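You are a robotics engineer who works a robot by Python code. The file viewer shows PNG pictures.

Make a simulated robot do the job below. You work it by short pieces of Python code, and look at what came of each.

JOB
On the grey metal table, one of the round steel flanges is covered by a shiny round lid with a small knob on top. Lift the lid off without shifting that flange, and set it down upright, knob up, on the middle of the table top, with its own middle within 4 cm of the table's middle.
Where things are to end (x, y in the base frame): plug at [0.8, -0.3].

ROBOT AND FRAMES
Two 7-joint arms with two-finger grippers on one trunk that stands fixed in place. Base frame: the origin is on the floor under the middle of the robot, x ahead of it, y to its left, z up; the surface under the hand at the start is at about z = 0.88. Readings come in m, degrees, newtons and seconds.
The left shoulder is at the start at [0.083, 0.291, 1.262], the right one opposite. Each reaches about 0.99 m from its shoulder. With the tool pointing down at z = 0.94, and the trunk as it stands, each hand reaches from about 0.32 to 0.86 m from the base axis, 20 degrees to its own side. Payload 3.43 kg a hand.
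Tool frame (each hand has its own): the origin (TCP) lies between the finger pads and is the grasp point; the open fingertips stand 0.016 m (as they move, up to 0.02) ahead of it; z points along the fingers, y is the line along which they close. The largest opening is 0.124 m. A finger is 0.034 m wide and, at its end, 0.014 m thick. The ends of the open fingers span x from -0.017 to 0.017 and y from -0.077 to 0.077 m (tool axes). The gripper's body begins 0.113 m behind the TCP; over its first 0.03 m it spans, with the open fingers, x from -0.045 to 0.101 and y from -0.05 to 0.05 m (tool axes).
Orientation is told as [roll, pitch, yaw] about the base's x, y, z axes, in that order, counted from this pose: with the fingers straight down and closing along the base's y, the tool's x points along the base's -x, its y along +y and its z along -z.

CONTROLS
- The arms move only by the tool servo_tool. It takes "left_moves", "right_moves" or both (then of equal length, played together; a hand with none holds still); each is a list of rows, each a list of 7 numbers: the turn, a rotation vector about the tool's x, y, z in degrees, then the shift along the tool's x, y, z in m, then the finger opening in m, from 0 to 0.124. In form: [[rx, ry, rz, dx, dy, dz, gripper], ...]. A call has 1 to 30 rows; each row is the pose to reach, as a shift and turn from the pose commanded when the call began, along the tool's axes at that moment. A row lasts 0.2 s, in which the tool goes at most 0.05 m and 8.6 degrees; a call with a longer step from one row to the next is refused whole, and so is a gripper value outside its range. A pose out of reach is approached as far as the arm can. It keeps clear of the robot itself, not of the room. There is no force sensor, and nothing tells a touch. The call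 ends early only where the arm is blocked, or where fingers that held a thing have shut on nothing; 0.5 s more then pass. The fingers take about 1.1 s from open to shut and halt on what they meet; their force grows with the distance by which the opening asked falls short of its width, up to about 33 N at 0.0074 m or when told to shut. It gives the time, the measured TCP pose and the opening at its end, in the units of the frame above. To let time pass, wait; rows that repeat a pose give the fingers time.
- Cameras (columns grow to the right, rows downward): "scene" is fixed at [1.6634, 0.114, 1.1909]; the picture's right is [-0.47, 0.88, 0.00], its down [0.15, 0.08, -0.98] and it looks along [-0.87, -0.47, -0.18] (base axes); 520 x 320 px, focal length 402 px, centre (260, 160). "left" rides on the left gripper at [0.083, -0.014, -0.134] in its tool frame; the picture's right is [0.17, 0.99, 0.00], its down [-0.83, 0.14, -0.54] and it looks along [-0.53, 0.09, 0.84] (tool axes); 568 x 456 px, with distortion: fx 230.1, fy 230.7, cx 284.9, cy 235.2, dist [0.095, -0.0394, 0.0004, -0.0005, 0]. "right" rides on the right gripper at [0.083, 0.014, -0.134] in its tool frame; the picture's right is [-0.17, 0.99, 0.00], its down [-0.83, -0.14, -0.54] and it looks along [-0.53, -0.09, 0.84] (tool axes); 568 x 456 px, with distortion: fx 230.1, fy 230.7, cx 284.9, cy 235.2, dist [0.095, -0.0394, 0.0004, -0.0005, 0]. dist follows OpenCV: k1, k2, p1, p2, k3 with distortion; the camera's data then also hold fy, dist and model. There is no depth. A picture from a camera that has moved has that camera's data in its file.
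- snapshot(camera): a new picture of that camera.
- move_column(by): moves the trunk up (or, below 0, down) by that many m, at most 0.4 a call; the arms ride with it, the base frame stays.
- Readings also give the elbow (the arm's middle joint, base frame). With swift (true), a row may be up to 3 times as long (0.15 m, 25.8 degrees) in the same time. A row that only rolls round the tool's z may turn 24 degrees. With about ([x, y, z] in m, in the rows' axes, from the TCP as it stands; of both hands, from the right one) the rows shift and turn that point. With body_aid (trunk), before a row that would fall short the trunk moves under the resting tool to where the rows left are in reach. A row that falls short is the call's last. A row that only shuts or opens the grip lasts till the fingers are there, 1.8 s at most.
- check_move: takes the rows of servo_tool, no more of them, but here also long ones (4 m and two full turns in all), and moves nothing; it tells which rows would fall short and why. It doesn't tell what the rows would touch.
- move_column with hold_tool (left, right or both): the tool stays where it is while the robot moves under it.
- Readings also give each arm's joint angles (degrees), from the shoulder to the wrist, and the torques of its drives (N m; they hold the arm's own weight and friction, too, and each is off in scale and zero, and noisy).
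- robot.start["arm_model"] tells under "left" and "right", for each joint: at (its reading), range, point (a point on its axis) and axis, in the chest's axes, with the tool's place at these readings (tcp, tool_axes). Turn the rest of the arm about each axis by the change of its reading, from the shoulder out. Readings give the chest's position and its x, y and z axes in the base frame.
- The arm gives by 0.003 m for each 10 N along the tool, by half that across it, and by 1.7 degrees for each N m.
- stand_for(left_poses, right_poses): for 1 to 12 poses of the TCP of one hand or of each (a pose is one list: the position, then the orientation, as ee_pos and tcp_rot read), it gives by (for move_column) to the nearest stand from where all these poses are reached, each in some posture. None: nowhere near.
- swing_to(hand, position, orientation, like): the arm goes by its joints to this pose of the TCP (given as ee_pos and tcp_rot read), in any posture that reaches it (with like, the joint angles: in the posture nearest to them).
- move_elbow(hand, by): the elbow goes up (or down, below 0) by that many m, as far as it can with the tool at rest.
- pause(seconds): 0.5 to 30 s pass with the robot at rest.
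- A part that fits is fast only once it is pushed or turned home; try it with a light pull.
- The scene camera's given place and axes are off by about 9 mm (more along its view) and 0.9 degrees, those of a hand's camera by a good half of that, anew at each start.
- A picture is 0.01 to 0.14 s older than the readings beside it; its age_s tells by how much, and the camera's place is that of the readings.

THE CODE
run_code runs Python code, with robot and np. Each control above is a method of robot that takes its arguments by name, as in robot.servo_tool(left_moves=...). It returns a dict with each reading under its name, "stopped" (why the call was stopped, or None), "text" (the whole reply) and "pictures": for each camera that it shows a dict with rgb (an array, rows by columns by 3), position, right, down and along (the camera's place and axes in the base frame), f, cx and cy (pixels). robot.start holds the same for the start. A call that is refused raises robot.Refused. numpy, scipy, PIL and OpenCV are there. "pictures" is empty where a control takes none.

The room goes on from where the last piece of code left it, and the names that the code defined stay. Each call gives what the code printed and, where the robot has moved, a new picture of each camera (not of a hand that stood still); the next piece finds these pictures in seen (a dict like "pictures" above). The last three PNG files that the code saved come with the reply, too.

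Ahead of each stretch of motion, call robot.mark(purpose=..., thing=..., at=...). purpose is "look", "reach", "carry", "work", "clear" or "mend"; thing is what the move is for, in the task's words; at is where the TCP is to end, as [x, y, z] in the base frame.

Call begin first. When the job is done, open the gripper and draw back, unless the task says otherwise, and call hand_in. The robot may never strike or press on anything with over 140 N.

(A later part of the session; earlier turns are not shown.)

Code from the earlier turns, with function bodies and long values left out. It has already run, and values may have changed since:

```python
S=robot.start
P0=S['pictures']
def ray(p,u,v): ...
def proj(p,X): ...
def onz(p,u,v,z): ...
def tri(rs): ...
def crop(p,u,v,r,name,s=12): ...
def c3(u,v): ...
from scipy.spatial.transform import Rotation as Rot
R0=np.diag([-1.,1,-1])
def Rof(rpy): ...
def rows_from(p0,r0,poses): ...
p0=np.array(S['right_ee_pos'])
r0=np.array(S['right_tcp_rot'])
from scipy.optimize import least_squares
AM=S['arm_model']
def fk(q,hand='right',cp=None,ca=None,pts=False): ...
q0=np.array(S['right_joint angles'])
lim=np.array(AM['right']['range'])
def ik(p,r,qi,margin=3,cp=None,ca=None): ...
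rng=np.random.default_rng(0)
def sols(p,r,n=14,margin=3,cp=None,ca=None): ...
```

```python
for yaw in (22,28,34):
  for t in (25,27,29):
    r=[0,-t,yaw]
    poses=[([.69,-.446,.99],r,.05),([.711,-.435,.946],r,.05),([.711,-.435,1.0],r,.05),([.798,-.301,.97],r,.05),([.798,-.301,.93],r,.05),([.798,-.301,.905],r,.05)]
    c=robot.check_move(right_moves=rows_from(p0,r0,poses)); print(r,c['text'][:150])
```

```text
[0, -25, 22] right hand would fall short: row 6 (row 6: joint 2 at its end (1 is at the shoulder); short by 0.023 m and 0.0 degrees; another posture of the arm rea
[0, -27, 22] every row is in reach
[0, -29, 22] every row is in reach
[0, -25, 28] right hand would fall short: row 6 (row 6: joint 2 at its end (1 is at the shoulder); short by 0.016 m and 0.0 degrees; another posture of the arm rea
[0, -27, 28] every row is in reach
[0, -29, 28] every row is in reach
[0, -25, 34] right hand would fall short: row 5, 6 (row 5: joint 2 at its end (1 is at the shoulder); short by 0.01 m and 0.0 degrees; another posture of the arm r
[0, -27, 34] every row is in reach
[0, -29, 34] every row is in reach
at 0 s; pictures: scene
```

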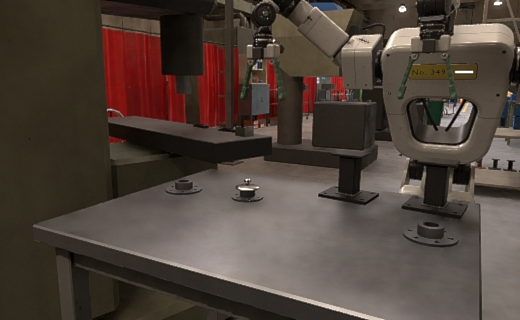

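```python
from scipy.spatial.transform import Slerp
RG=[0,-28,28]
def ease(s): return .5-.5*np.cos(np.pi*s)
def line(pa,ra,ga,pb,rb,gb,n):
    sl=Slerp([0,1],Rot.from_euler('xyz',[ra,rb],degrees=True));out=[]
    for i in range(1,n+1):
        s=ease(i/n); out.append((np.array(pa)*(1-s)+np.array(pb)*s,sl(s).as_euler('xyz',degrees=True),ga*(1-s)+gb*s))
    return out
pre=np.array([.686,-.448,.995])
rows=rows_from(p0,r0,line(p0,r0,.124,pre,RG,.048,11))
print(robot.check_move(right_moves=rows)['text'])
robot.mark(purpose='reach',thing='knob of the lid',at=[.711,-.435,.946])
r1=robot.servo_tool(right_moves=rows);print(r1['text'])
cmd=pre.copy()
```

```text
every row is in reach
clock: 2.6
left_ee_pos: [0.4327, -0.0139, 1.1698]
left_tcp_rot: [0.0, 0.0, -0.1]
left_opening: 0.1241
left_joint angles: [158.6, 2.0, -93.8, 101.5, -78.9, 37.4, -168.2]
left_joint torques: [20.45, 6.54, 10.43, -5.19, 0.15, 0.29, -0.13]
left_elbow: [0.3879, 0.271, 1.5003]
right_ee_pos: [0.6867, -0.4497, 0.9947]
right_tcp_rot: [-0.1, -28.1, 28.0]
right_opening: 0.0491
right_joint angles: [-22.6, 128.7, 30.2, 93.8, -31.3, 14.4, 106.8]
right_joint torques: [21.35, 8.19, 10.87, -2.92, 1.05, -0.36, 0.04]
right_elbow: [0.302, -0.5836, 1.3978]
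right joints allow a turn about the tool's z of: [70.0, -290.0]
trunk travel left (down, up): [-0.419, 0.172]
chest position: [0.0652, 0.0003, 1.2724]
chest axes: [[0.8681, 0.0, -0.4964], [0.0, 1.0, 0.0], [0.4964, 0.0, 0.8681]]
at 3 s; pictures: scene, right
```

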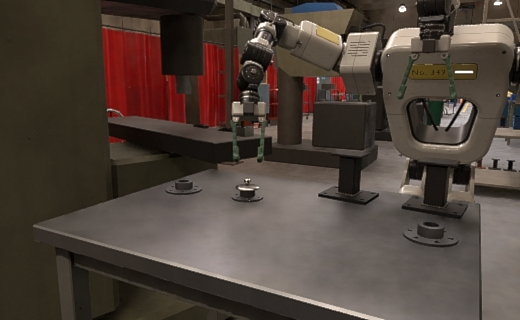

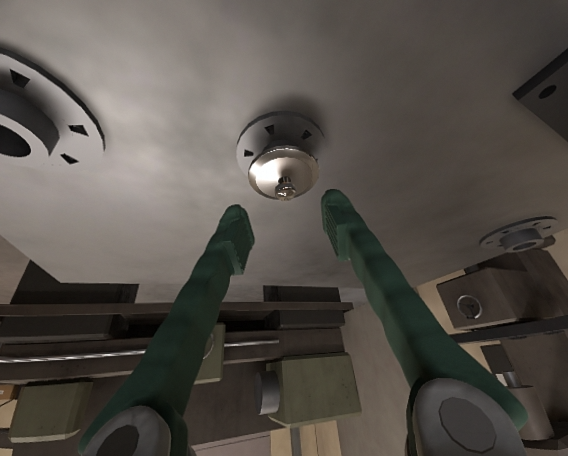

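```python
def avg(cam,n=5):
    ps=[robot.snapshot(camera=cam)['pictures'][cam] for i in range(n)]
    p=dict(ps[-1]);p['rgb']=np.mean([q['rgb'].astype(float) for q in ps],0).round().astype(np.uint8);return p
P1={k:avg(k) for k in ('scene','right','left')}
print({a:b for a,b in P1['right'].items() if a!='rgb'})
crop(P1['scene'],248,170,40,'a.png',14);crop(P1['right'],282,160,52,'b.png',12);crop(P1['right'],288,225,78,'c.png',9)
```

```text
{'position': array([ 0.5608, -0.5012,  1.0743]), 'right': array([-0.3323,  0.94  ,  0.0761]), 'down': array([0.4888, 0.1027, 0.8664]), 'along': array([ 0.8066,  0.3251, -0.4937]), 'f': 230.1, 'cx': 284.9, 'cy': 235.2, 'fy': 230.7, 'dist': array([ 0.095 , -0.0394,  0.0004, -0.0005,  0.    ]), 'model': 'radial', 'age_s': 0.033}
a.png origin 208 130 scale 14
b.png origin 230 108 scale 12
c.png origin 210 147 scale 9
at 3 s; pictures: a.png, b.png, c.png
```

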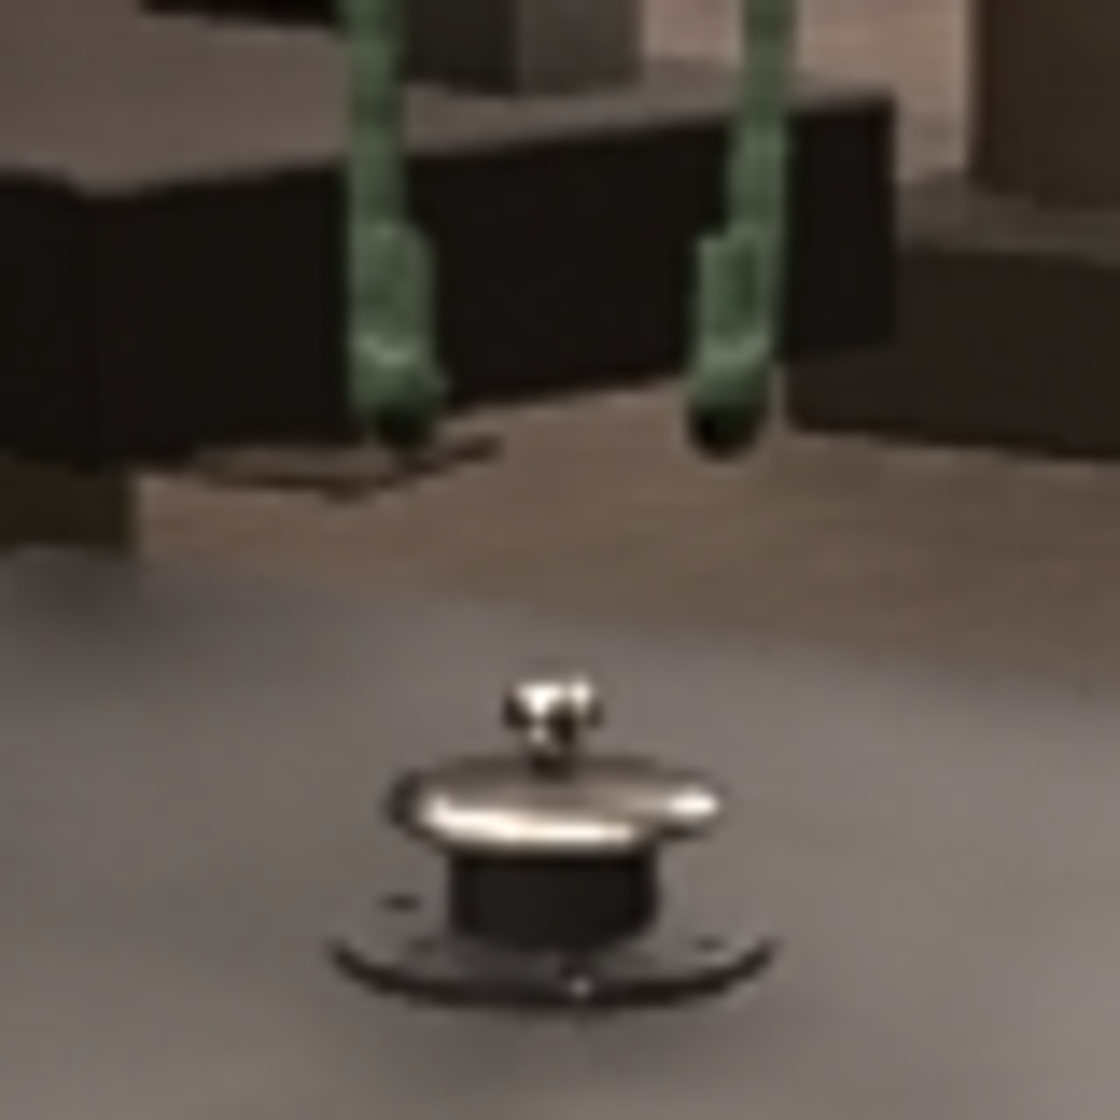

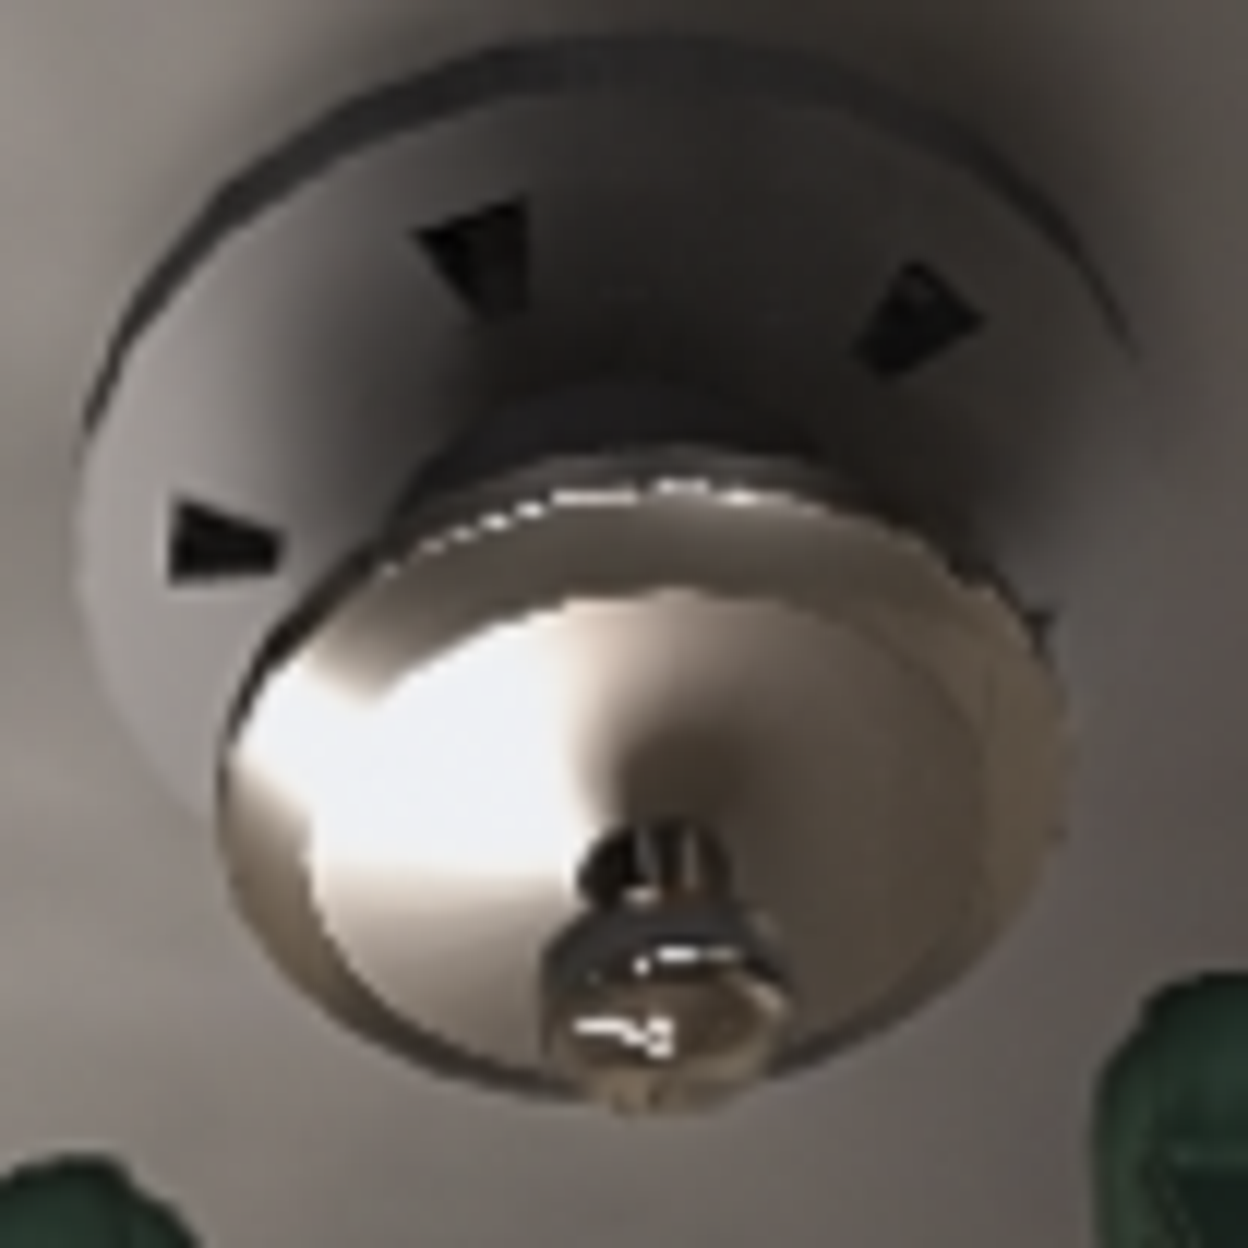

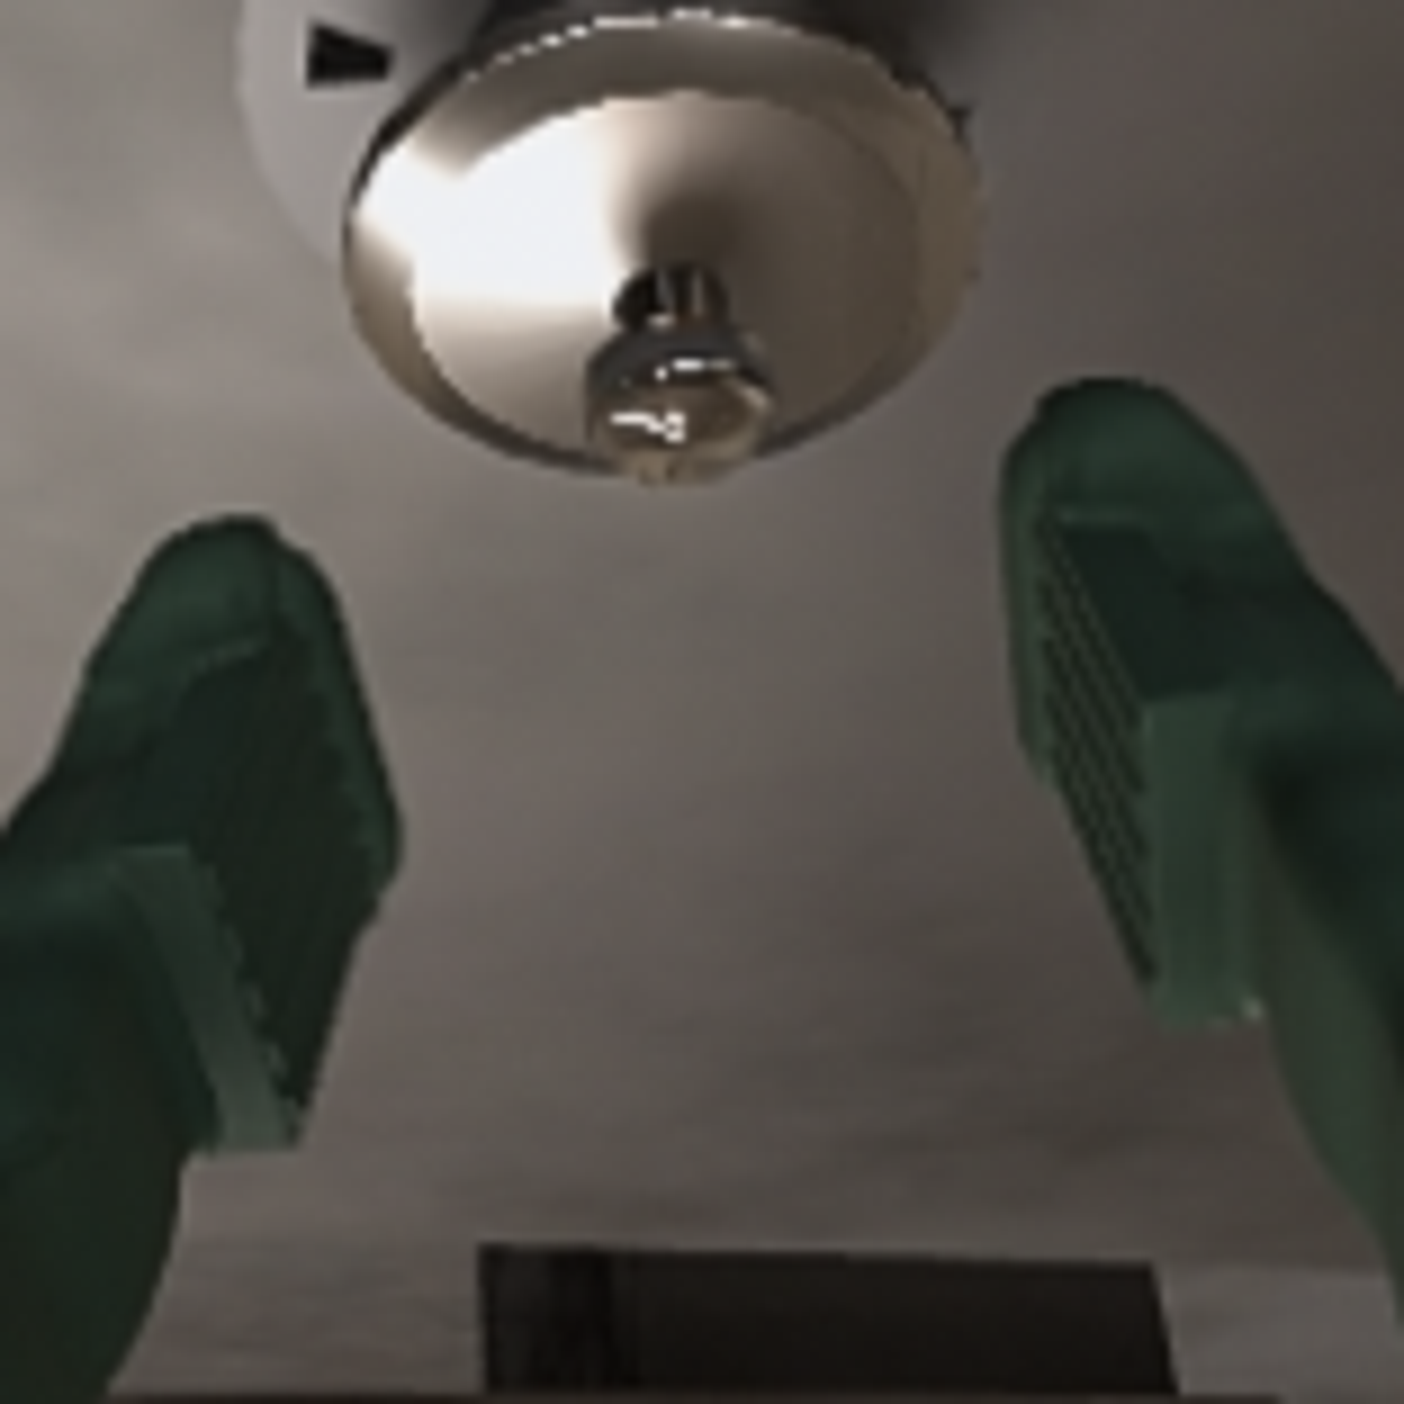

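```python
def cc(o,s): return lambda u,v:(o[0]+u/s,o[1]+v/s)
sa=cc((208,130),14); rb=cc((230,108),12); rc=cc((210,147),9); r0b=cc((304,215),16); l0c=cc((24,210),14); x3=cc((0,0),3)
fa=cc((140,205),10); fb=cc((353,175),10); s0c=cc((223,30),12)
def adj(p,d):
    A=np.array([p['right'],p['down'],p['along']]).T
    U,_,V=np.linalg.svd(A);A=U@V
    q=dict(p);q['position']=np.array(p['position'])+A@d[:3];B=A@Rot.from_rotvec(d[3:]).as_matrix()
    q['right'],q['down'],q['along']=B.T;return q
views={'s':(P1['scene'],0),'r0':(P0['right'],1),'r1':(P1['right'],1),'l':(P0['left'],2)}
obs={'knob':[('s',sa(552,708),.3),('r1',rb(668,1008),.5),('r0',r0b(546,674),.4),('l',l0c(288,686),.5)],
'h1':[('r1',rb(222,546),.5),('r0',r0b(228,530),.5)],
'h2':[('r1',rb(487,258),.5),('r0',r0b(302,312),.4),('l',l0c(330,335),.4)],
'h3':[('r1',rb(915,322),.5),('r0',r0b(565,248),.4),('l',l0c(572,343),.4)],
'h4':[('r0',r0b(738,400),.4),('l',l0c(785,510),.4)],
'cnr':[('s',x3(637,507),1.5),('r0',x3(374,398),1)],
'cfr':[('s',x3(101,677),.7),('r0',x3(725,1097),.7),('r1',(61,283),1)],
'cnl':[('s',x3(1438,612),.7),('l',x3(1107,506),.7)],
'cfl':[('l',x3(885,1110),.7),('r0',x3(1668,1014),2)],
'fR':[('s',x3(551,543),.5),('r0',x3(718,815),.5)],
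'fL':[('s',x3(1293,673),.5),('l',x3(857,898),.5)]}
names=list(obs)
T0=(np.array(S['right_ee_pos']),Rof(S['right_tcp_rot']));T1=(np.array(r1['right_ee_pos']),Rof(r1['right_tcp_rot']));TL=(np.array(S['left_ee_pos']),Rof(S['left_tcp_rot']))
def W(T,x): return T[0]+T[1]@np.array(x)
def res(x):
    D=x[:18].reshape(3,6);X=dict(zip(names,x[18:18+3*len(names)].reshape(-1,3)));g=x[18+3*len(names):]
    V={k:adj(p,D[i]) for k,(p,i) in views.items()};r=[]
    for n in names:
        for k,uv,s in obs[n]: r+=list((proj(V[k],X[n])[0]-uv)/s)
    w,y1,z1,y0,z0,zt,ty,tx,tz=g
    for k,T,pt,uv,s in [('r1',T1,[w,-y1,z1],rc(187,848),.5),('r1',T1,[w,y1,z1],rc(1146,705),.5),('r1',T1,[-w,-y1,z1],rc(297,1142),.7),('r1',T1,[-w,y1,z1],rc(1155,1012),.7),
        ('r0',T0,[w,-y0,z0],fa(420,445),.5),('r0',T0,[w,y0,z0],fb(390,435),.5),('r0',T0,[-w,-y0,z0],fa(595,755),.8),('r0',T0,[-w,y0,z0],fb(355,812),.8),
        ('s',T1,[-w,-y1,z1],sa(424,232),.6),('s',T1,[-w,y1,z1],sa(702,236),.6),
        ('s',T1,[tx,-ty,tz],sa(402,452),.35),('s',T1,[tx,ty,tz],sa(722,458),.35),
        ('s',T0,[0,-.071,.016],s0c(250,835),.7),('s',T0,[0,.071,.016],s0c(708,843),.7),
        ('s',TL,[0,-.071,.016],x3(1201,297),.7),('s',TL,[0,.071,.016],x3(1361,297),.7)]:
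        r+=list((proj(V[k],W(T,pt))[0]-uv)/s)
    r+=[(X[n][2]-zt)/.001 for n in ('cnr','cfr','cnl','cfl')]+[(X[n][2]-zt-.006)/.002 for n in ('h1','h2','h3','h4')]+[(zt-.88)/.004,(tx-.012)/.002,(tz-.019)/.001,(w-.016)/.002]
    r+=list(D[0,:3]/[.005,.005,.008])+list(D[0,3:]/.009)+list(D[1:,:3].ravel()/.003)+list(D[1:,3:].ravel()/.005)
    return np.array(r)
x0=np.r_[np.zeros(18),np.concatenate([tri([ray(views[k][0],*uv) for k,uv,s in obs[n]])[0] for n in names]),[.016,.026,-.012,.057,-.012,.88,.031,.012,.019]]
sol=least_squares(res,x0,x_scale=.001);x=sol.x;D=x[:18].reshape(3,6)
sd=np.sqrt(np.diag(np.linalg.inv(sol.jac.T@sol.jac)))
print('cost',sol.cost,len(sol.fun),len(x));print((D[:,:3]*1000).round(1),np.degrees(D[:,3:]).round(2))
XW=dict(zip(names,x[18:18+3*len(names)].reshape(-1,3)))
for i,n in enumerate(names): print(n,XW[n].round(4),sd[18+3*i:21+3*i].round(4))
print(x[-9:].round(4),sd[-9:].round(4));print(sol.fun.round(1))
print('knob in tool',T1[1].T@(XW['knob']-T1[0]))
```

```text
cost 34.073350740027124 116 60
[[-1.9 -4.1 -6.9]
 [ 0.4  0.2  7.4]
 [-0.1  0.7  5.6]] [[-0.65  0.05 -0.06]
 [ 0.   -0.52  0.35]
 [-0.09  0.24 -0.13]]
knob [ 0.7213 -0.433   0.9294] [0.0011 0.0007 0.0011]
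h1 [ 0.7262 -0.4669  0.8837] [0.0021 0.0008 0.0023]
h2 [ 0.6943 -0.4532  0.8844] [0.0012 0.0007 0.0015]
h3 [ 0.6901 -0.42    0.885 ] [0.0012 0.0007 0.0013]
h4 [ 0.7164 -0.3991  0.8854] [0.0015 0.0009 0.0015]
cnr [ 0.4491 -0.7491  0.8783] [0.0023 0.0024 0.0016]
cfr [ 1.1436 -0.7547  0.8784] [0.0023 0.0023 0.0014]
cnl [0.4554 0.147  0.8775] [0.0024 0.0019 0.0014]
cfl [1.1453 0.1445 0.8781] [0.0062 0.0035 0.0016]
fR [ 0.7414 -0.6427  0.9081] [0.0018 0.0014 0.0017]
fL [0.789  0.0521 0.9055] [0.0027 0.0016 0.0016]
[ 0.0121  0.0293 -0.0212  0.0572 -0.0232  0.8782  0.0329  0.0114  0.0185] [0.0002 0.0004 0.0014 0.0008 0.0015 0.0013 0.0007 0.0019 0.0008]
[-0.3  0.1  0.7 -0.1 -0.9 -0.2 -0.   0.8  0.2  0.4 -0.7 -0.6 -0.  -0.1
  0.3  0.6  0.  -0.5  0.3 -0.3 -0.4  0.7  0.2 -0.1 -0.2 -0.   0.2 -0.
 -1.   0.2  0.2 -0.3 -0.6 -1.2 -0.2 -0.2  0.7 -1.4  1.3 -1.7 -0.9 -0.
 -0.3  0.1  0.6  0.1 -0.  -0.   0.  -0.  -0.2  0.   0.3  0.   1.7 -0.4
  0.5 -0.3  0.6 -0.6  2.3  1.6 -0.9  0.8 -1.9 -0.5 -2.   0.9 -0.2 -1.1
 -0.6  0.4  0.5  0.1  0.3  0.7  0.3 -0.3  0.1  0.2  0.9  0.5 -0.8 -0.5
 -0.2  0.9  0.1  0.2 -0.7 -0.1 -0.3  0.1  0.4  0.6 -0.4 -0.3 -0.5 -1.9
 -0.4 -0.8 -0.9 -1.3  0.1 -0.1  0.1  0.1  2.5 -0.   0.2  1.9  0.  -1.8
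  1.2 -0.3  0.8 -0.4]
knob in tool [-0.00312374 -0.00136795  0.07574842]
at 3 s; pictures: none, as the robot has not moved
```

```python
V={k:adj(p,D[i]) for k,(p,i) in views.items()}
K=XW['knob']
def fitcirc(p,pts,c=K):
    def f(a): return [np.hypot(*(onz(p,*uv,a[1])[:2]-c[:2]))-a[0] for uv in pts]
    s=least_squares(f,[.03,.91],x_scale=.001);return s.x.round(4),(s.fun*1000).round(1)
print('rim',fitcirc(V['r1'],[rb(*a) for a in [(680,487),(500,520),(390,572),(228,800),(265,930),(400,1050),(520,1097),(850,1050),(1000,930),(1072,770),(1020,620)]]))
print('ring',fitcirc(V['r1'],[rb(*a) for a in [(680,592),(520,620),(390,695),(310,850),(345,960),(480,1065),(900,980),(985,790),(920,665)]]))
print('stem',fitcirc(V['r1'],[rb(*a) for a in [(660,817),(578,880),(600,838),(715,835),(730,865)]]))
print('flange bottom',fitcirc(V['r1'],[rb(*a) for a in [(650,33),(480,52),(330,112),(215,192),(120,330),(830,58),(970,140),(1070,235)]]))
print('flange top',fitcirc(V['r1'],[rb(*a) for a in [(490,98),(350,150),(235,225),(135,350),(78,520),(100,680),(1135,355)]]))
# scene rays at the knob's distance
for nm,uv in [('knobtop',(552,676)),('knobc',(552,708)),('stem base',(552,775)),('rimL',(388,803)),('rimR',(722,806)),('knobL',(502,708)),('knobR',(602,708))]:
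    o,d=ray(V['s'],*sa(*uv));t=((K-o)[:2]@d[:2])/(d[:2]@d[:2]);print(nm,(o+t*d).round(4))
def onpad(uv,y):
    o,d=ray(V['r1'],*uv);o=T1[1].T@(o-T1[0]);d=T1[1].T@d;return (o+d*(y-o[1])/d[1]).round(4)
for uv in [(280,535),(320,570),(345,630),(375,730),(402,830),(395,880),(365,930)]: print(uv,onpad(rc(*uv),-.026))
for uv in [(1035,415),(1005,460),(1002,520),(1010,640),(1020,740),(1050,790)]: print(uv,onpad(rc(*uv),.026))
```

```text
rim (array([0.0336, 0.9115]), array([ 0. , -0.2, -0.1,  0.4, -0.1, -0.2,  0.8, -0.2, -0.9,  0.1,  0.3]))
ring (array([0.0273, 0.9146]), array([-0.1,  0. ,  0.2,  0.4,  0.3,  1. , -1.2, -0.7,  0.1]))
stem (array([0.0061, 0.9155]), array([ 0. ,  0.4,  0.1, -0.2, -0.3]))
flange bottom (array([0.0448, 0.8782]), array([-0.2,  0. ,  0.2,  0.7,  0.7, -0. , -0.8, -0.6]))
flange top (array([0.0459, 0.8853]), array([ 0. ,  0.1,  0.2, -0.1,  0.1,  0.3, -0.6]))
knobtop [ 0.7212 -0.4327  0.936 ]
knobc [ 0.7212 -0.4327  0.9294]
stem base [ 0.7212 -0.4328  0.9156]
rimL [ 0.7385 -0.4608  0.9103]
rimR [ 0.7051 -0.4027  0.9092]
knobL [ 0.7263 -0.4413  0.9295]
knobR [ 0.7163 -0.424   0.9294]
(280, 535) [ 0.0203 -0.026   0.0051]
(320, 570) [ 0.0139 -0.026   0.0123]
(345, 630) [ 0.0077 -0.026   0.0142]
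(375, 730) [-0.0014 -0.026   0.0142]
(402, 830) [-0.0105 -0.026   0.0134]
(395, 880) [-0.0112 -0.026   0.0072]
(365, 930) [-0.0077 -0.026  -0.0041]
(1035, 415) [ 0.024   0.026  -0.0042]
(1005, 460) [0.0102 0.026  0.0202]
(1002, 520) [0.0013 0.026  0.0283]
(1010, 640) [-0.0123  0.026   0.0325]
(1020, 740) [-0.0229  0.026   0.0329]
(1050, 790) [-0.013   0.026   0.0092]
at 3 s; pictures: none, as the robot has not moved
```

```python
def go_rows(dtool,ga,gb,n):
    return [[0,0,0,*map(float,np.array(dtool)*ease(i/n)),float(ga+(gb-ga)*ease(i/n))] for i in range(1,n+1)]
kt=T1[1].T@(K-T1[0]); d=kt-np.array([.005,0,.0098])
tgt=W(T1,d);print(d,tgt)
robot.mark(purpose='reach',thing='knob of the lid',at=tgt.round(4).tolist())
r2=robot.servo_tool(right_moves=go_rows(d,.048,.036,6));print(r2['text'])
P2={k:avg(k,3) for k in ('scene','right','left')}
crop(P2['scene'],248,180,30,'a.png',16);crop(P2['right'],288,215,70,'b.png',9);crop(P2['left'],55,255,40,'c.png',12)
```

```text
[-0.00812374 -0.00136795  0.06594842] [ 0.72114912 -0.43306274  0.9403537 ]
clock: 4.3
left_ee_pos: [0.4326, -0.0138, 1.1698]
left_tcp_rot: [0.0, 0.0, -0.1]
left_opening: 0.1241
left_joint angles: [158.6, 2.0, -93.8, 101.5, -78.9, 37.4, -168.2]
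left_joint torques: [20.42, 6.12, 9.8, -5.2, 0.13, 0.29, -0.09]
left_elbow: [0.3879, 0.271, 1.5003]
right_ee_pos: [0.7214, -0.4316, 0.9403]
right_tcp_rot: [0.0, -28.2, 28.0]
right_opening: 0.0365
right_joint angles: [-33.5, 133.8, 32.8, 86.4, -25.2, 13.5, 108.0]
right_joint torques: [23.96, 4.51, 9.78, -2.92, 1.04, -0.41, 0.08]
right_elbow: [0.3437, -0.557, 1.3635]
right joints allow a turn about the tool's z of: [70.0, -290.0]
trunk travel left (down, up): [-0.419, 0.172]
chest position: [0.0651, 0.0004, 1.2724]
chest axes: [[0.8681, 0.0, -0.4963], [0.0, 1.0, -0.0001], [0.4963, 0.0001, 0.8681]]
a.png origin 218 150 scale 16
b.png origin 218 145 scale 9
c.png origin 15 215 scale 12
at 4 s; pictures: scene, right, a.png, b.png, c.png
```

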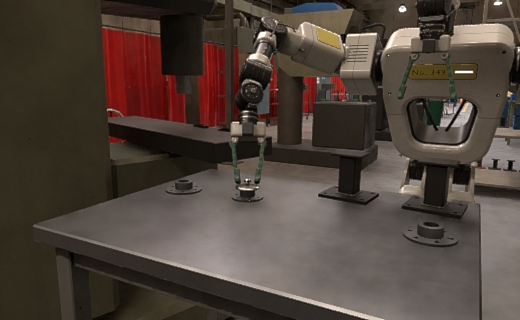

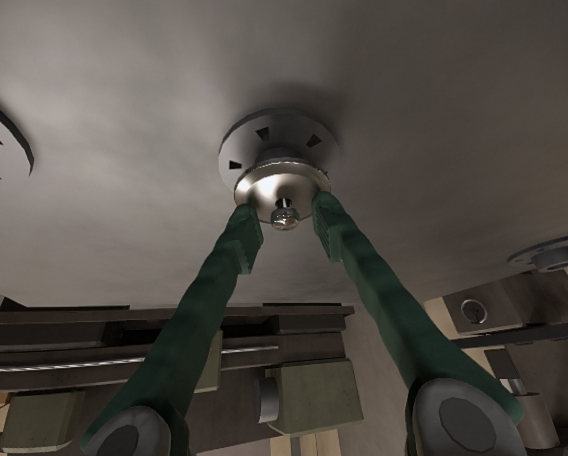

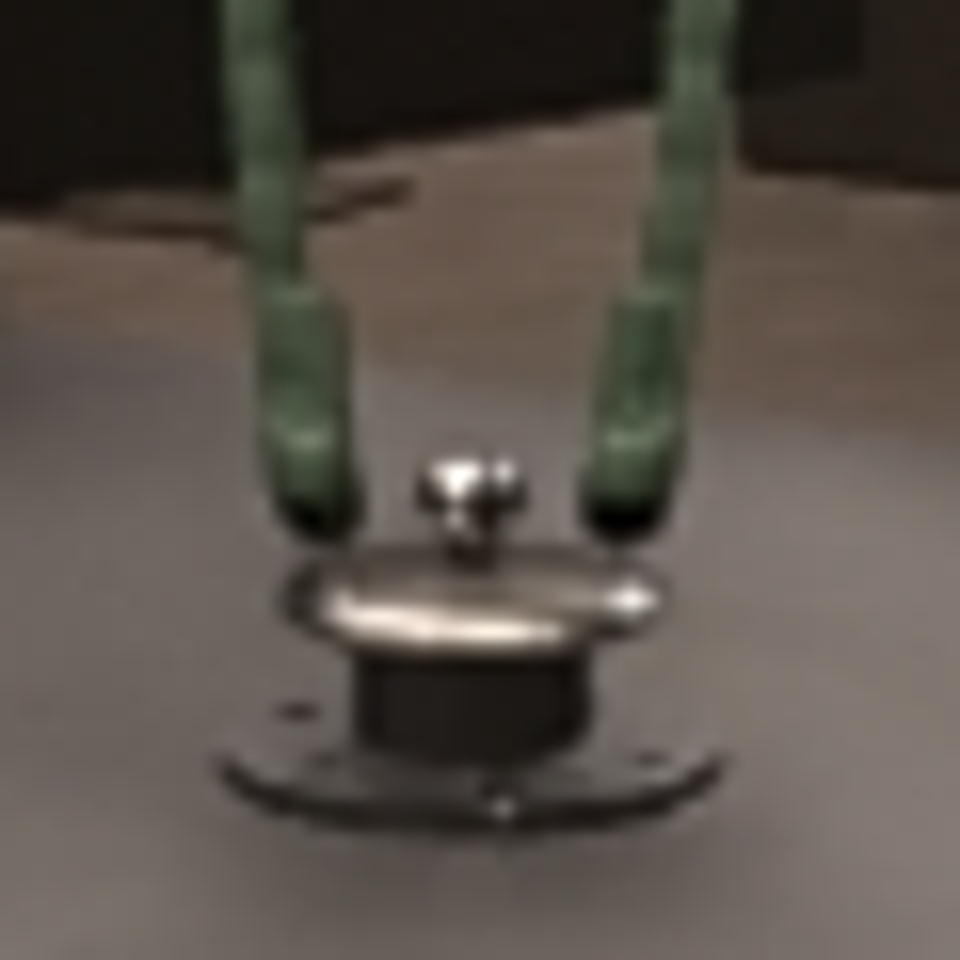

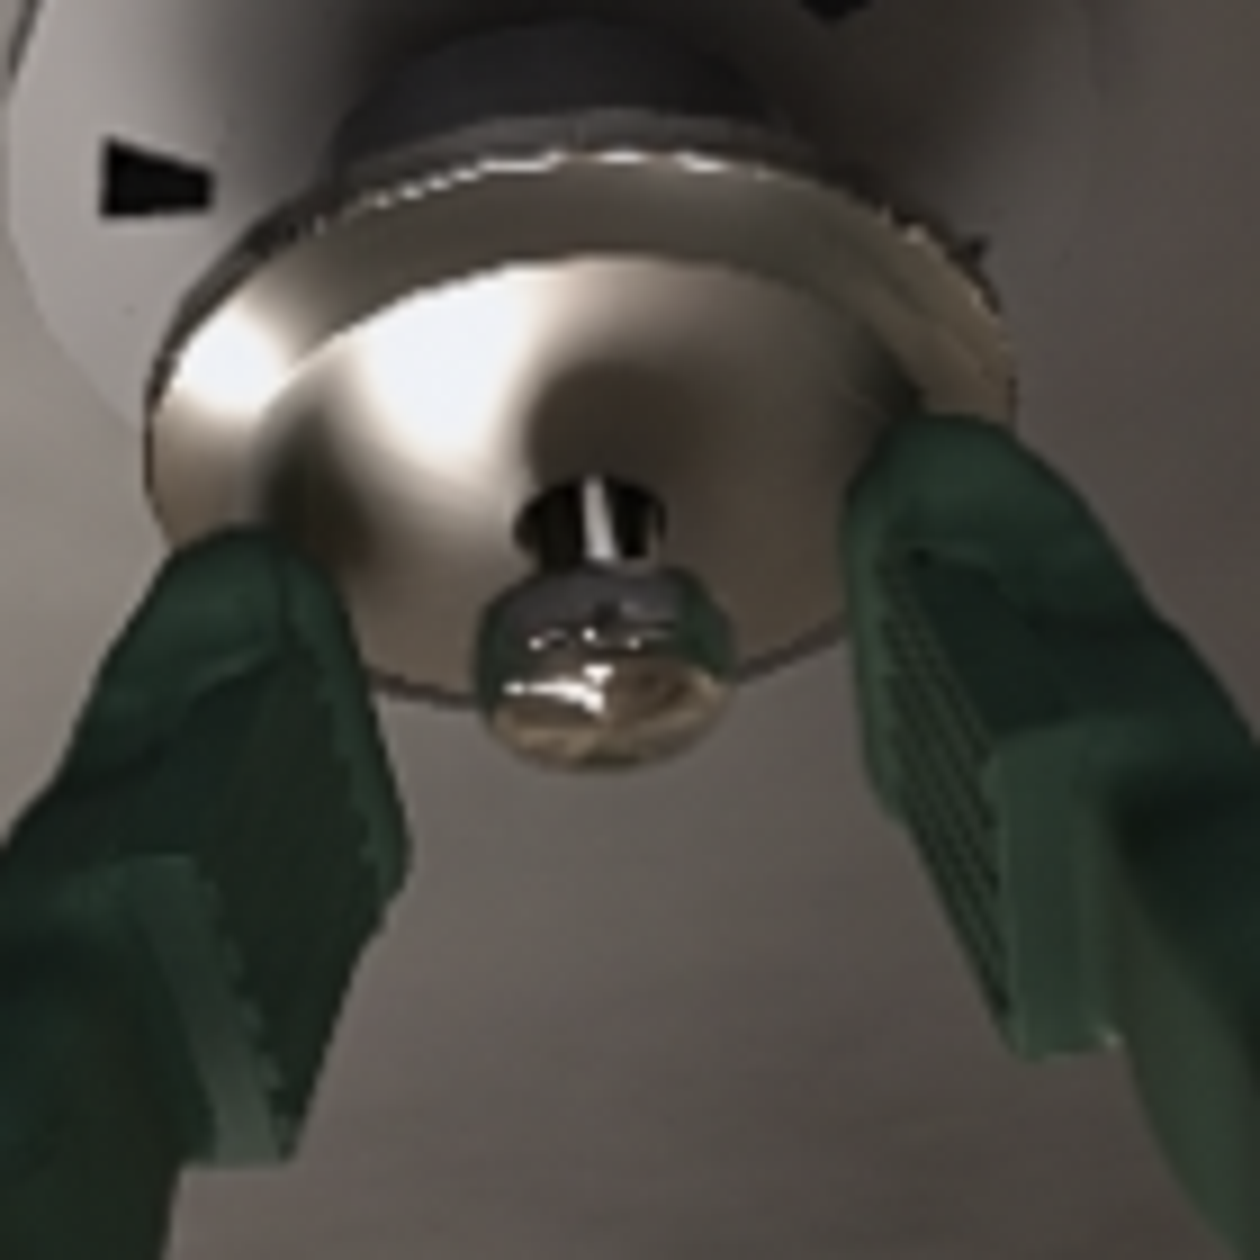

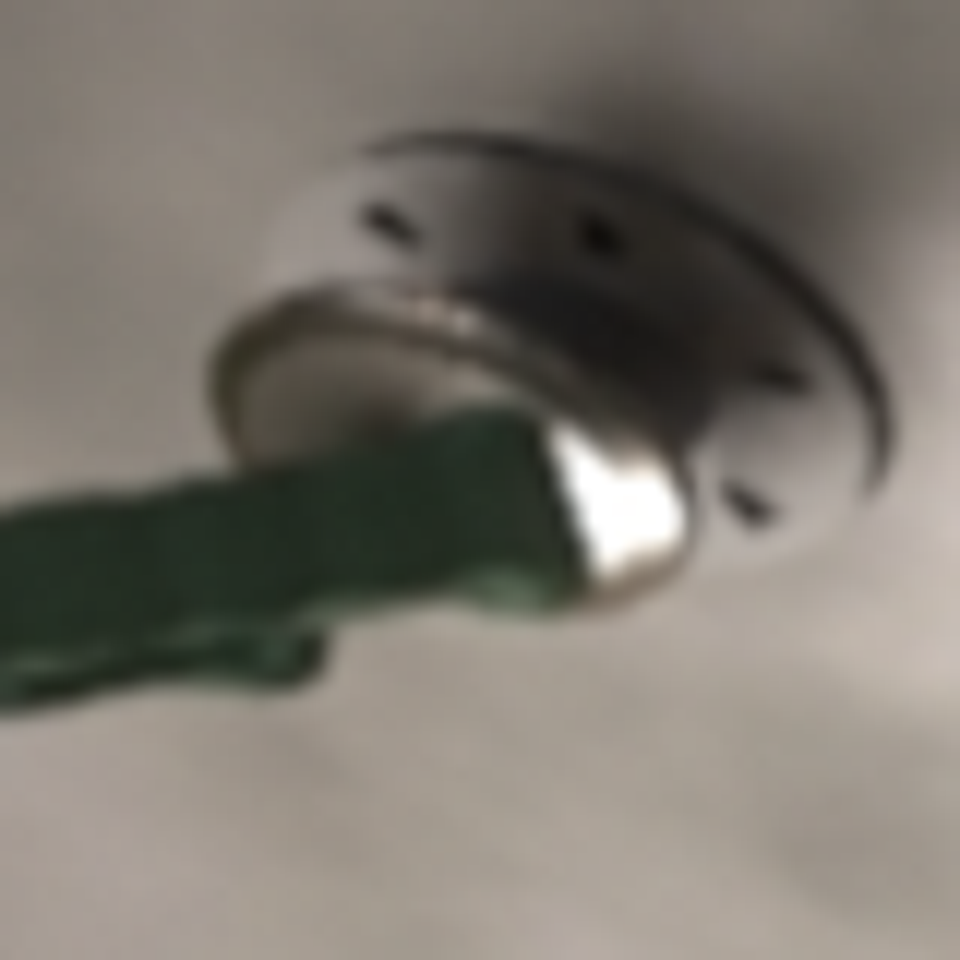

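```python
T2=(np.array(r2['right_ee_pos']),Rof(r2['right_tcp_rot']))
V2=adj(P2['right'],D[1]);b2=cc((218,145),9)
print(proj(V2,K),b2(605,665))
X,e=tri([ray(V2,*b2(605,665)),ray(V['s'],*sa(552,708)),ray(V['l'],*l0c(288,686)),ray(V['r1'],*rb(668,1008))]);kt2=T2[1].T@(X-T2[0]);print(X,e,kt2)
if abs(kt2[1])<.002 and kt2[2]<.012 and abs(kt2[0]-.005)<.003:
    robot.mark(purpose='reach',thing='knob of the lid',at=T2[0].round(4).tolist())
    r3=robot.servo_tool(right_moves=[[0,0,0,0,0,0,.013]]);print(r3['text'])
    P3={k:avg(k,3) for k in ('scene','right','left')}
    crop(P3['scene'],248,180,30,'a.png',16);crop(P3['right'],288,215,70,'b.png',9);crop(P3['left'],55,255,40,'c.png',12)
```

```text
[[281.191925   216.92010276]] (285.22222222222223, 218.88888888888889)
[ 0.72084168 -0.4322403   0.92988207] [0.0022, 0.0007, 0.0008, 0.0012] [ 0.00562238 -0.00030324  0.00880636]
clock: 5.3
left_ee_pos: [0.4326, -0.0138, 1.1697]
left_tcp_rot: [0.0, 0.0, -0.1]
left_opening: 0.1241
left_joint angles: [158.5, 2.0, -93.8, 101.5, -78.9, 37.4, -168.2]
left_joint torques: [19.56, 5.82, 9.21, -4.62, 0.16, 0.27, -0.25]
left_elbow: [0.3879, 0.271, 1.5003]
right_ee_pos: [0.7213, -0.4317, 0.9402]
right_tcp_rot: [0.0, -28.2, 28.0]
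right_opening: 0.0206
right_joint angles: [-33.5, 133.8, 32.8, 86.4, -25.2, 13.5, 108.0]
right_joint torques: [23.19, 5.21, 9.86, -3.26, 1.0, -0.27, 0.07]
right_elbow: [0.3437, -0.557, 1.3635]
right joints allow a turn about the tool's z of: [70.0, -290.0]
trunk travel left (down, up): [-0.419, 0.172]
chest position: [0.0651, 0.0003, 1.2724]
chest axes: [[0.8681, 0.0, -0.4963], [0.0, 1.0, 0.0], [0.4963, 0.0, 0.8681]]
a.png origin 218 150 scale 16
b.png origin 218 145 scale 9
c.png origin 15 215 scale 12
at 5 s; pictures: scene, right, a.png, b.png, c.png
```

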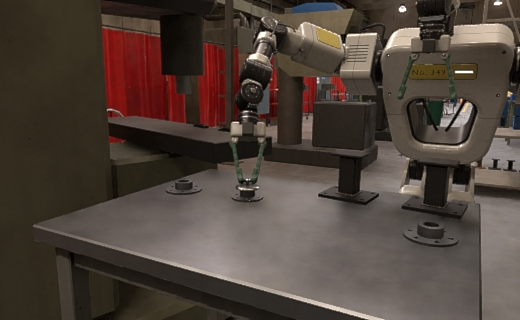

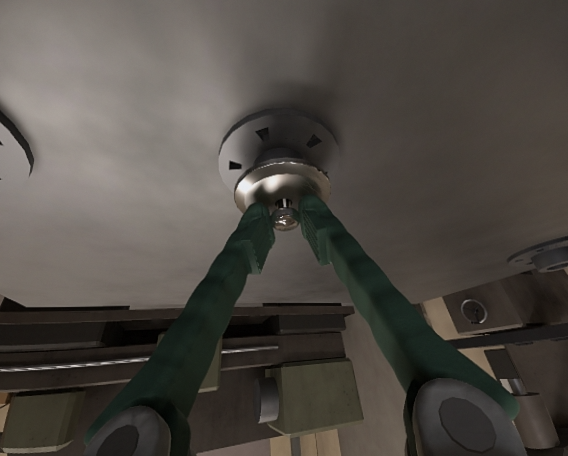

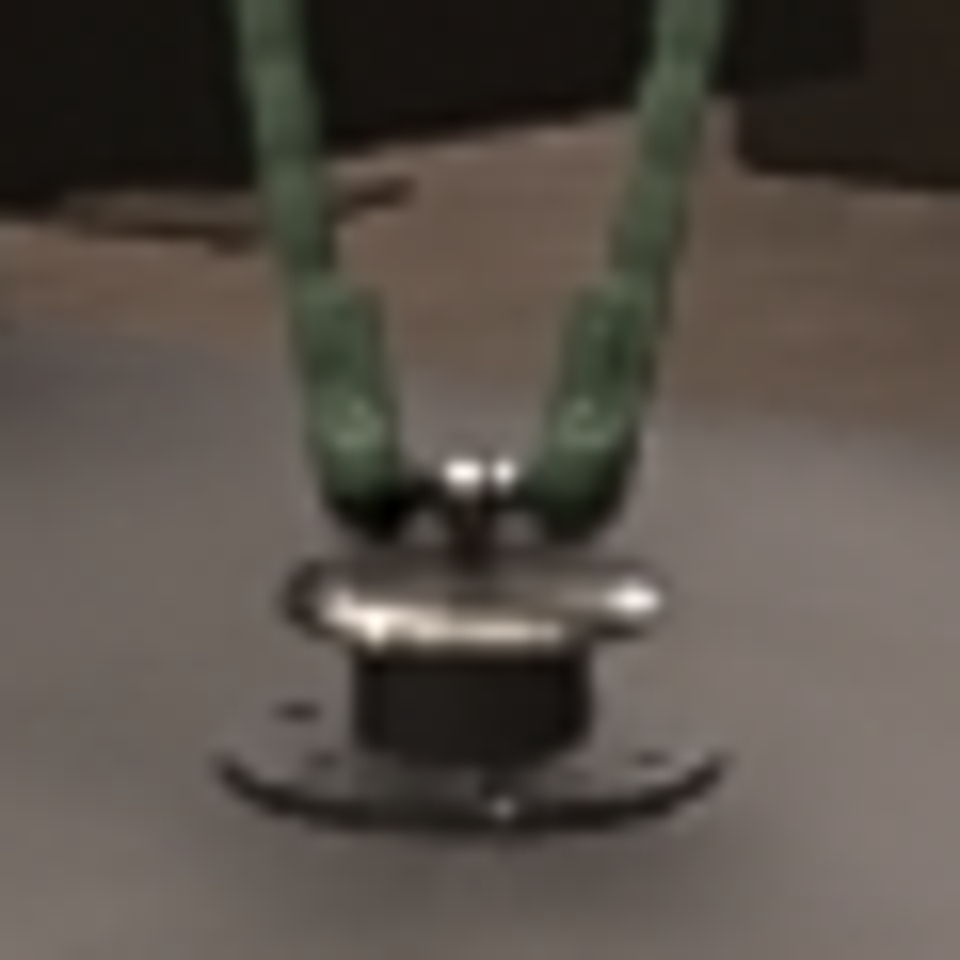

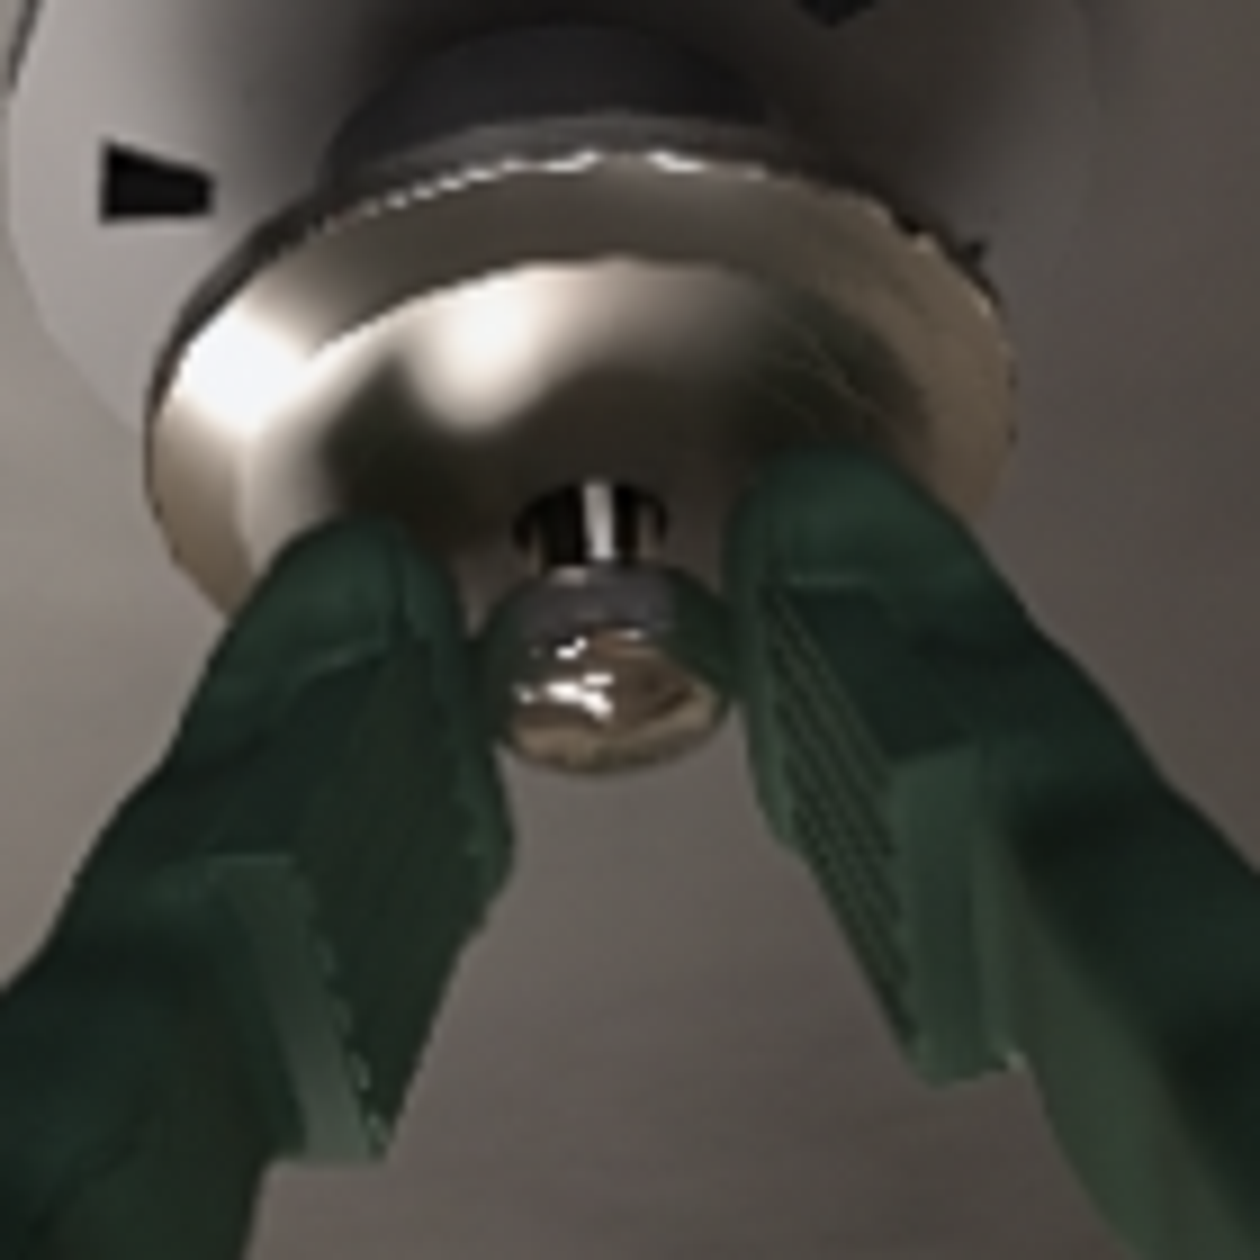

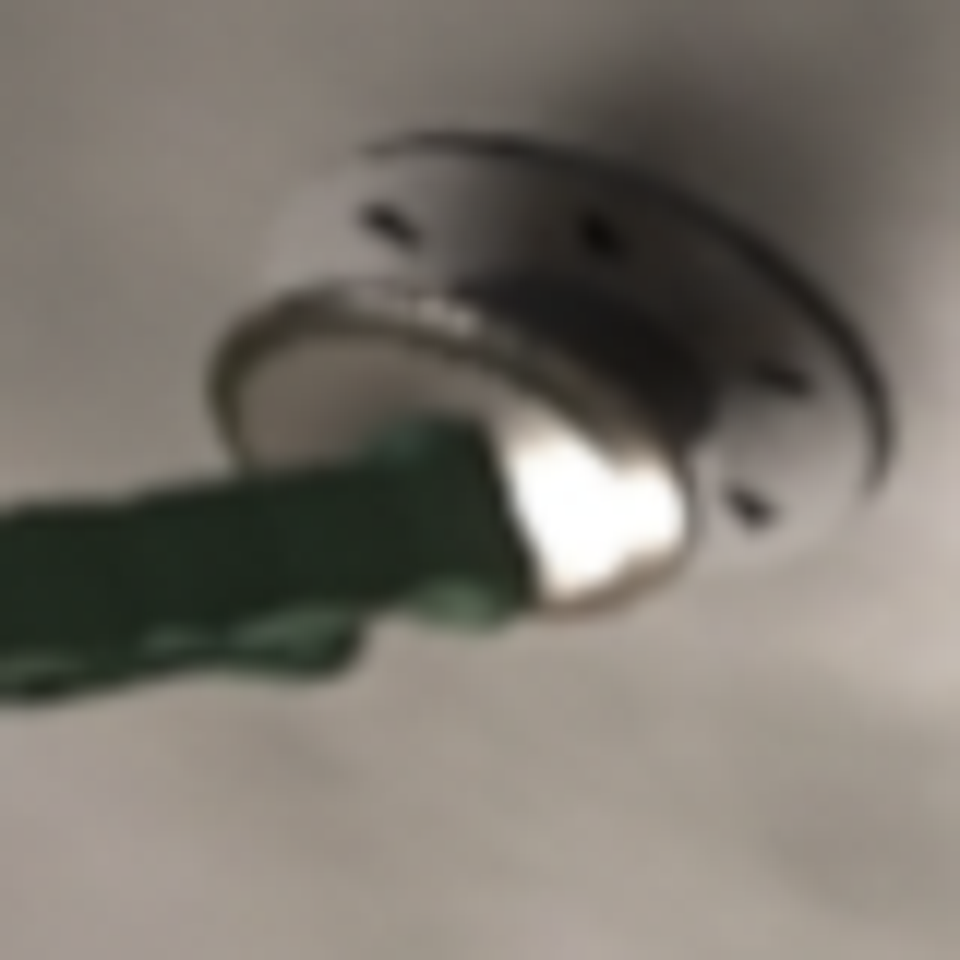

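```python
Rg=Rof(RG)
robot.mark(purpose='carry',thing='lid',at=[.7213,-.4317,.988])
r4=robot.servo_tool(right_moves=go_rows(Rg.T@np.array([0,0,.048]),.013,.013,6));print(r4['text'])
P4={k:avg(k,4) for k in ('scene','right','left')}
crop(P4['scene'],248,180,30,'a.png',16);crop(P4['right'],288,215,70,'b.png',9);crop(P4['left'],55,255,40,'c.png',12)
```

```text
clock: 6.8
left_ee_pos: [0.4326, -0.0139, 1.1697]
left_tcp_rot: [0.0, 0.0, -0.1]
left_opening: 0.1241
left_joint angles: [158.5, 2.0, -93.8, 101.5, -78.9, 37.4, -168.2]
left_joint torques: [20.19, 6.13, 9.74, -4.76, 0.1, 0.22, -0.18]
left_elbow: [0.3879, 0.271, 1.5003]
right_ee_pos: [0.72, -0.4328, 0.9878]
right_tcp_rot: [0.0, -28.2, 28.0]
right_opening: 0.0206
right_joint angles: [-27.5, 133.4, 32.7, 87.8, -29.3, 16.3, 108.5]
right_joint torques: [22.55, 6.94, 10.46, -3.67, 0.94, -0.21, 0.06]
right_elbow: [0.3304, -0.5567, 1.3888]
right joints allow a turn about the tool's z of: [70.0, -290.0]
trunk travel left (down, up): [-0.419, 0.172]
chest position: [0.0651, 0.0003, 1.2724]
chest axes: [[0.8681, 0.0, -0.4963], [0.0, 1.0, 0.0], [0.4963, 0.0, 0.8681]]
a.png origin 218 150 scale 16
b.png origin 218 145 scale 9
c.png origin 15 215 scale 12
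at 7 s; pictures: scene, right, a.png, b.png, c.png
```

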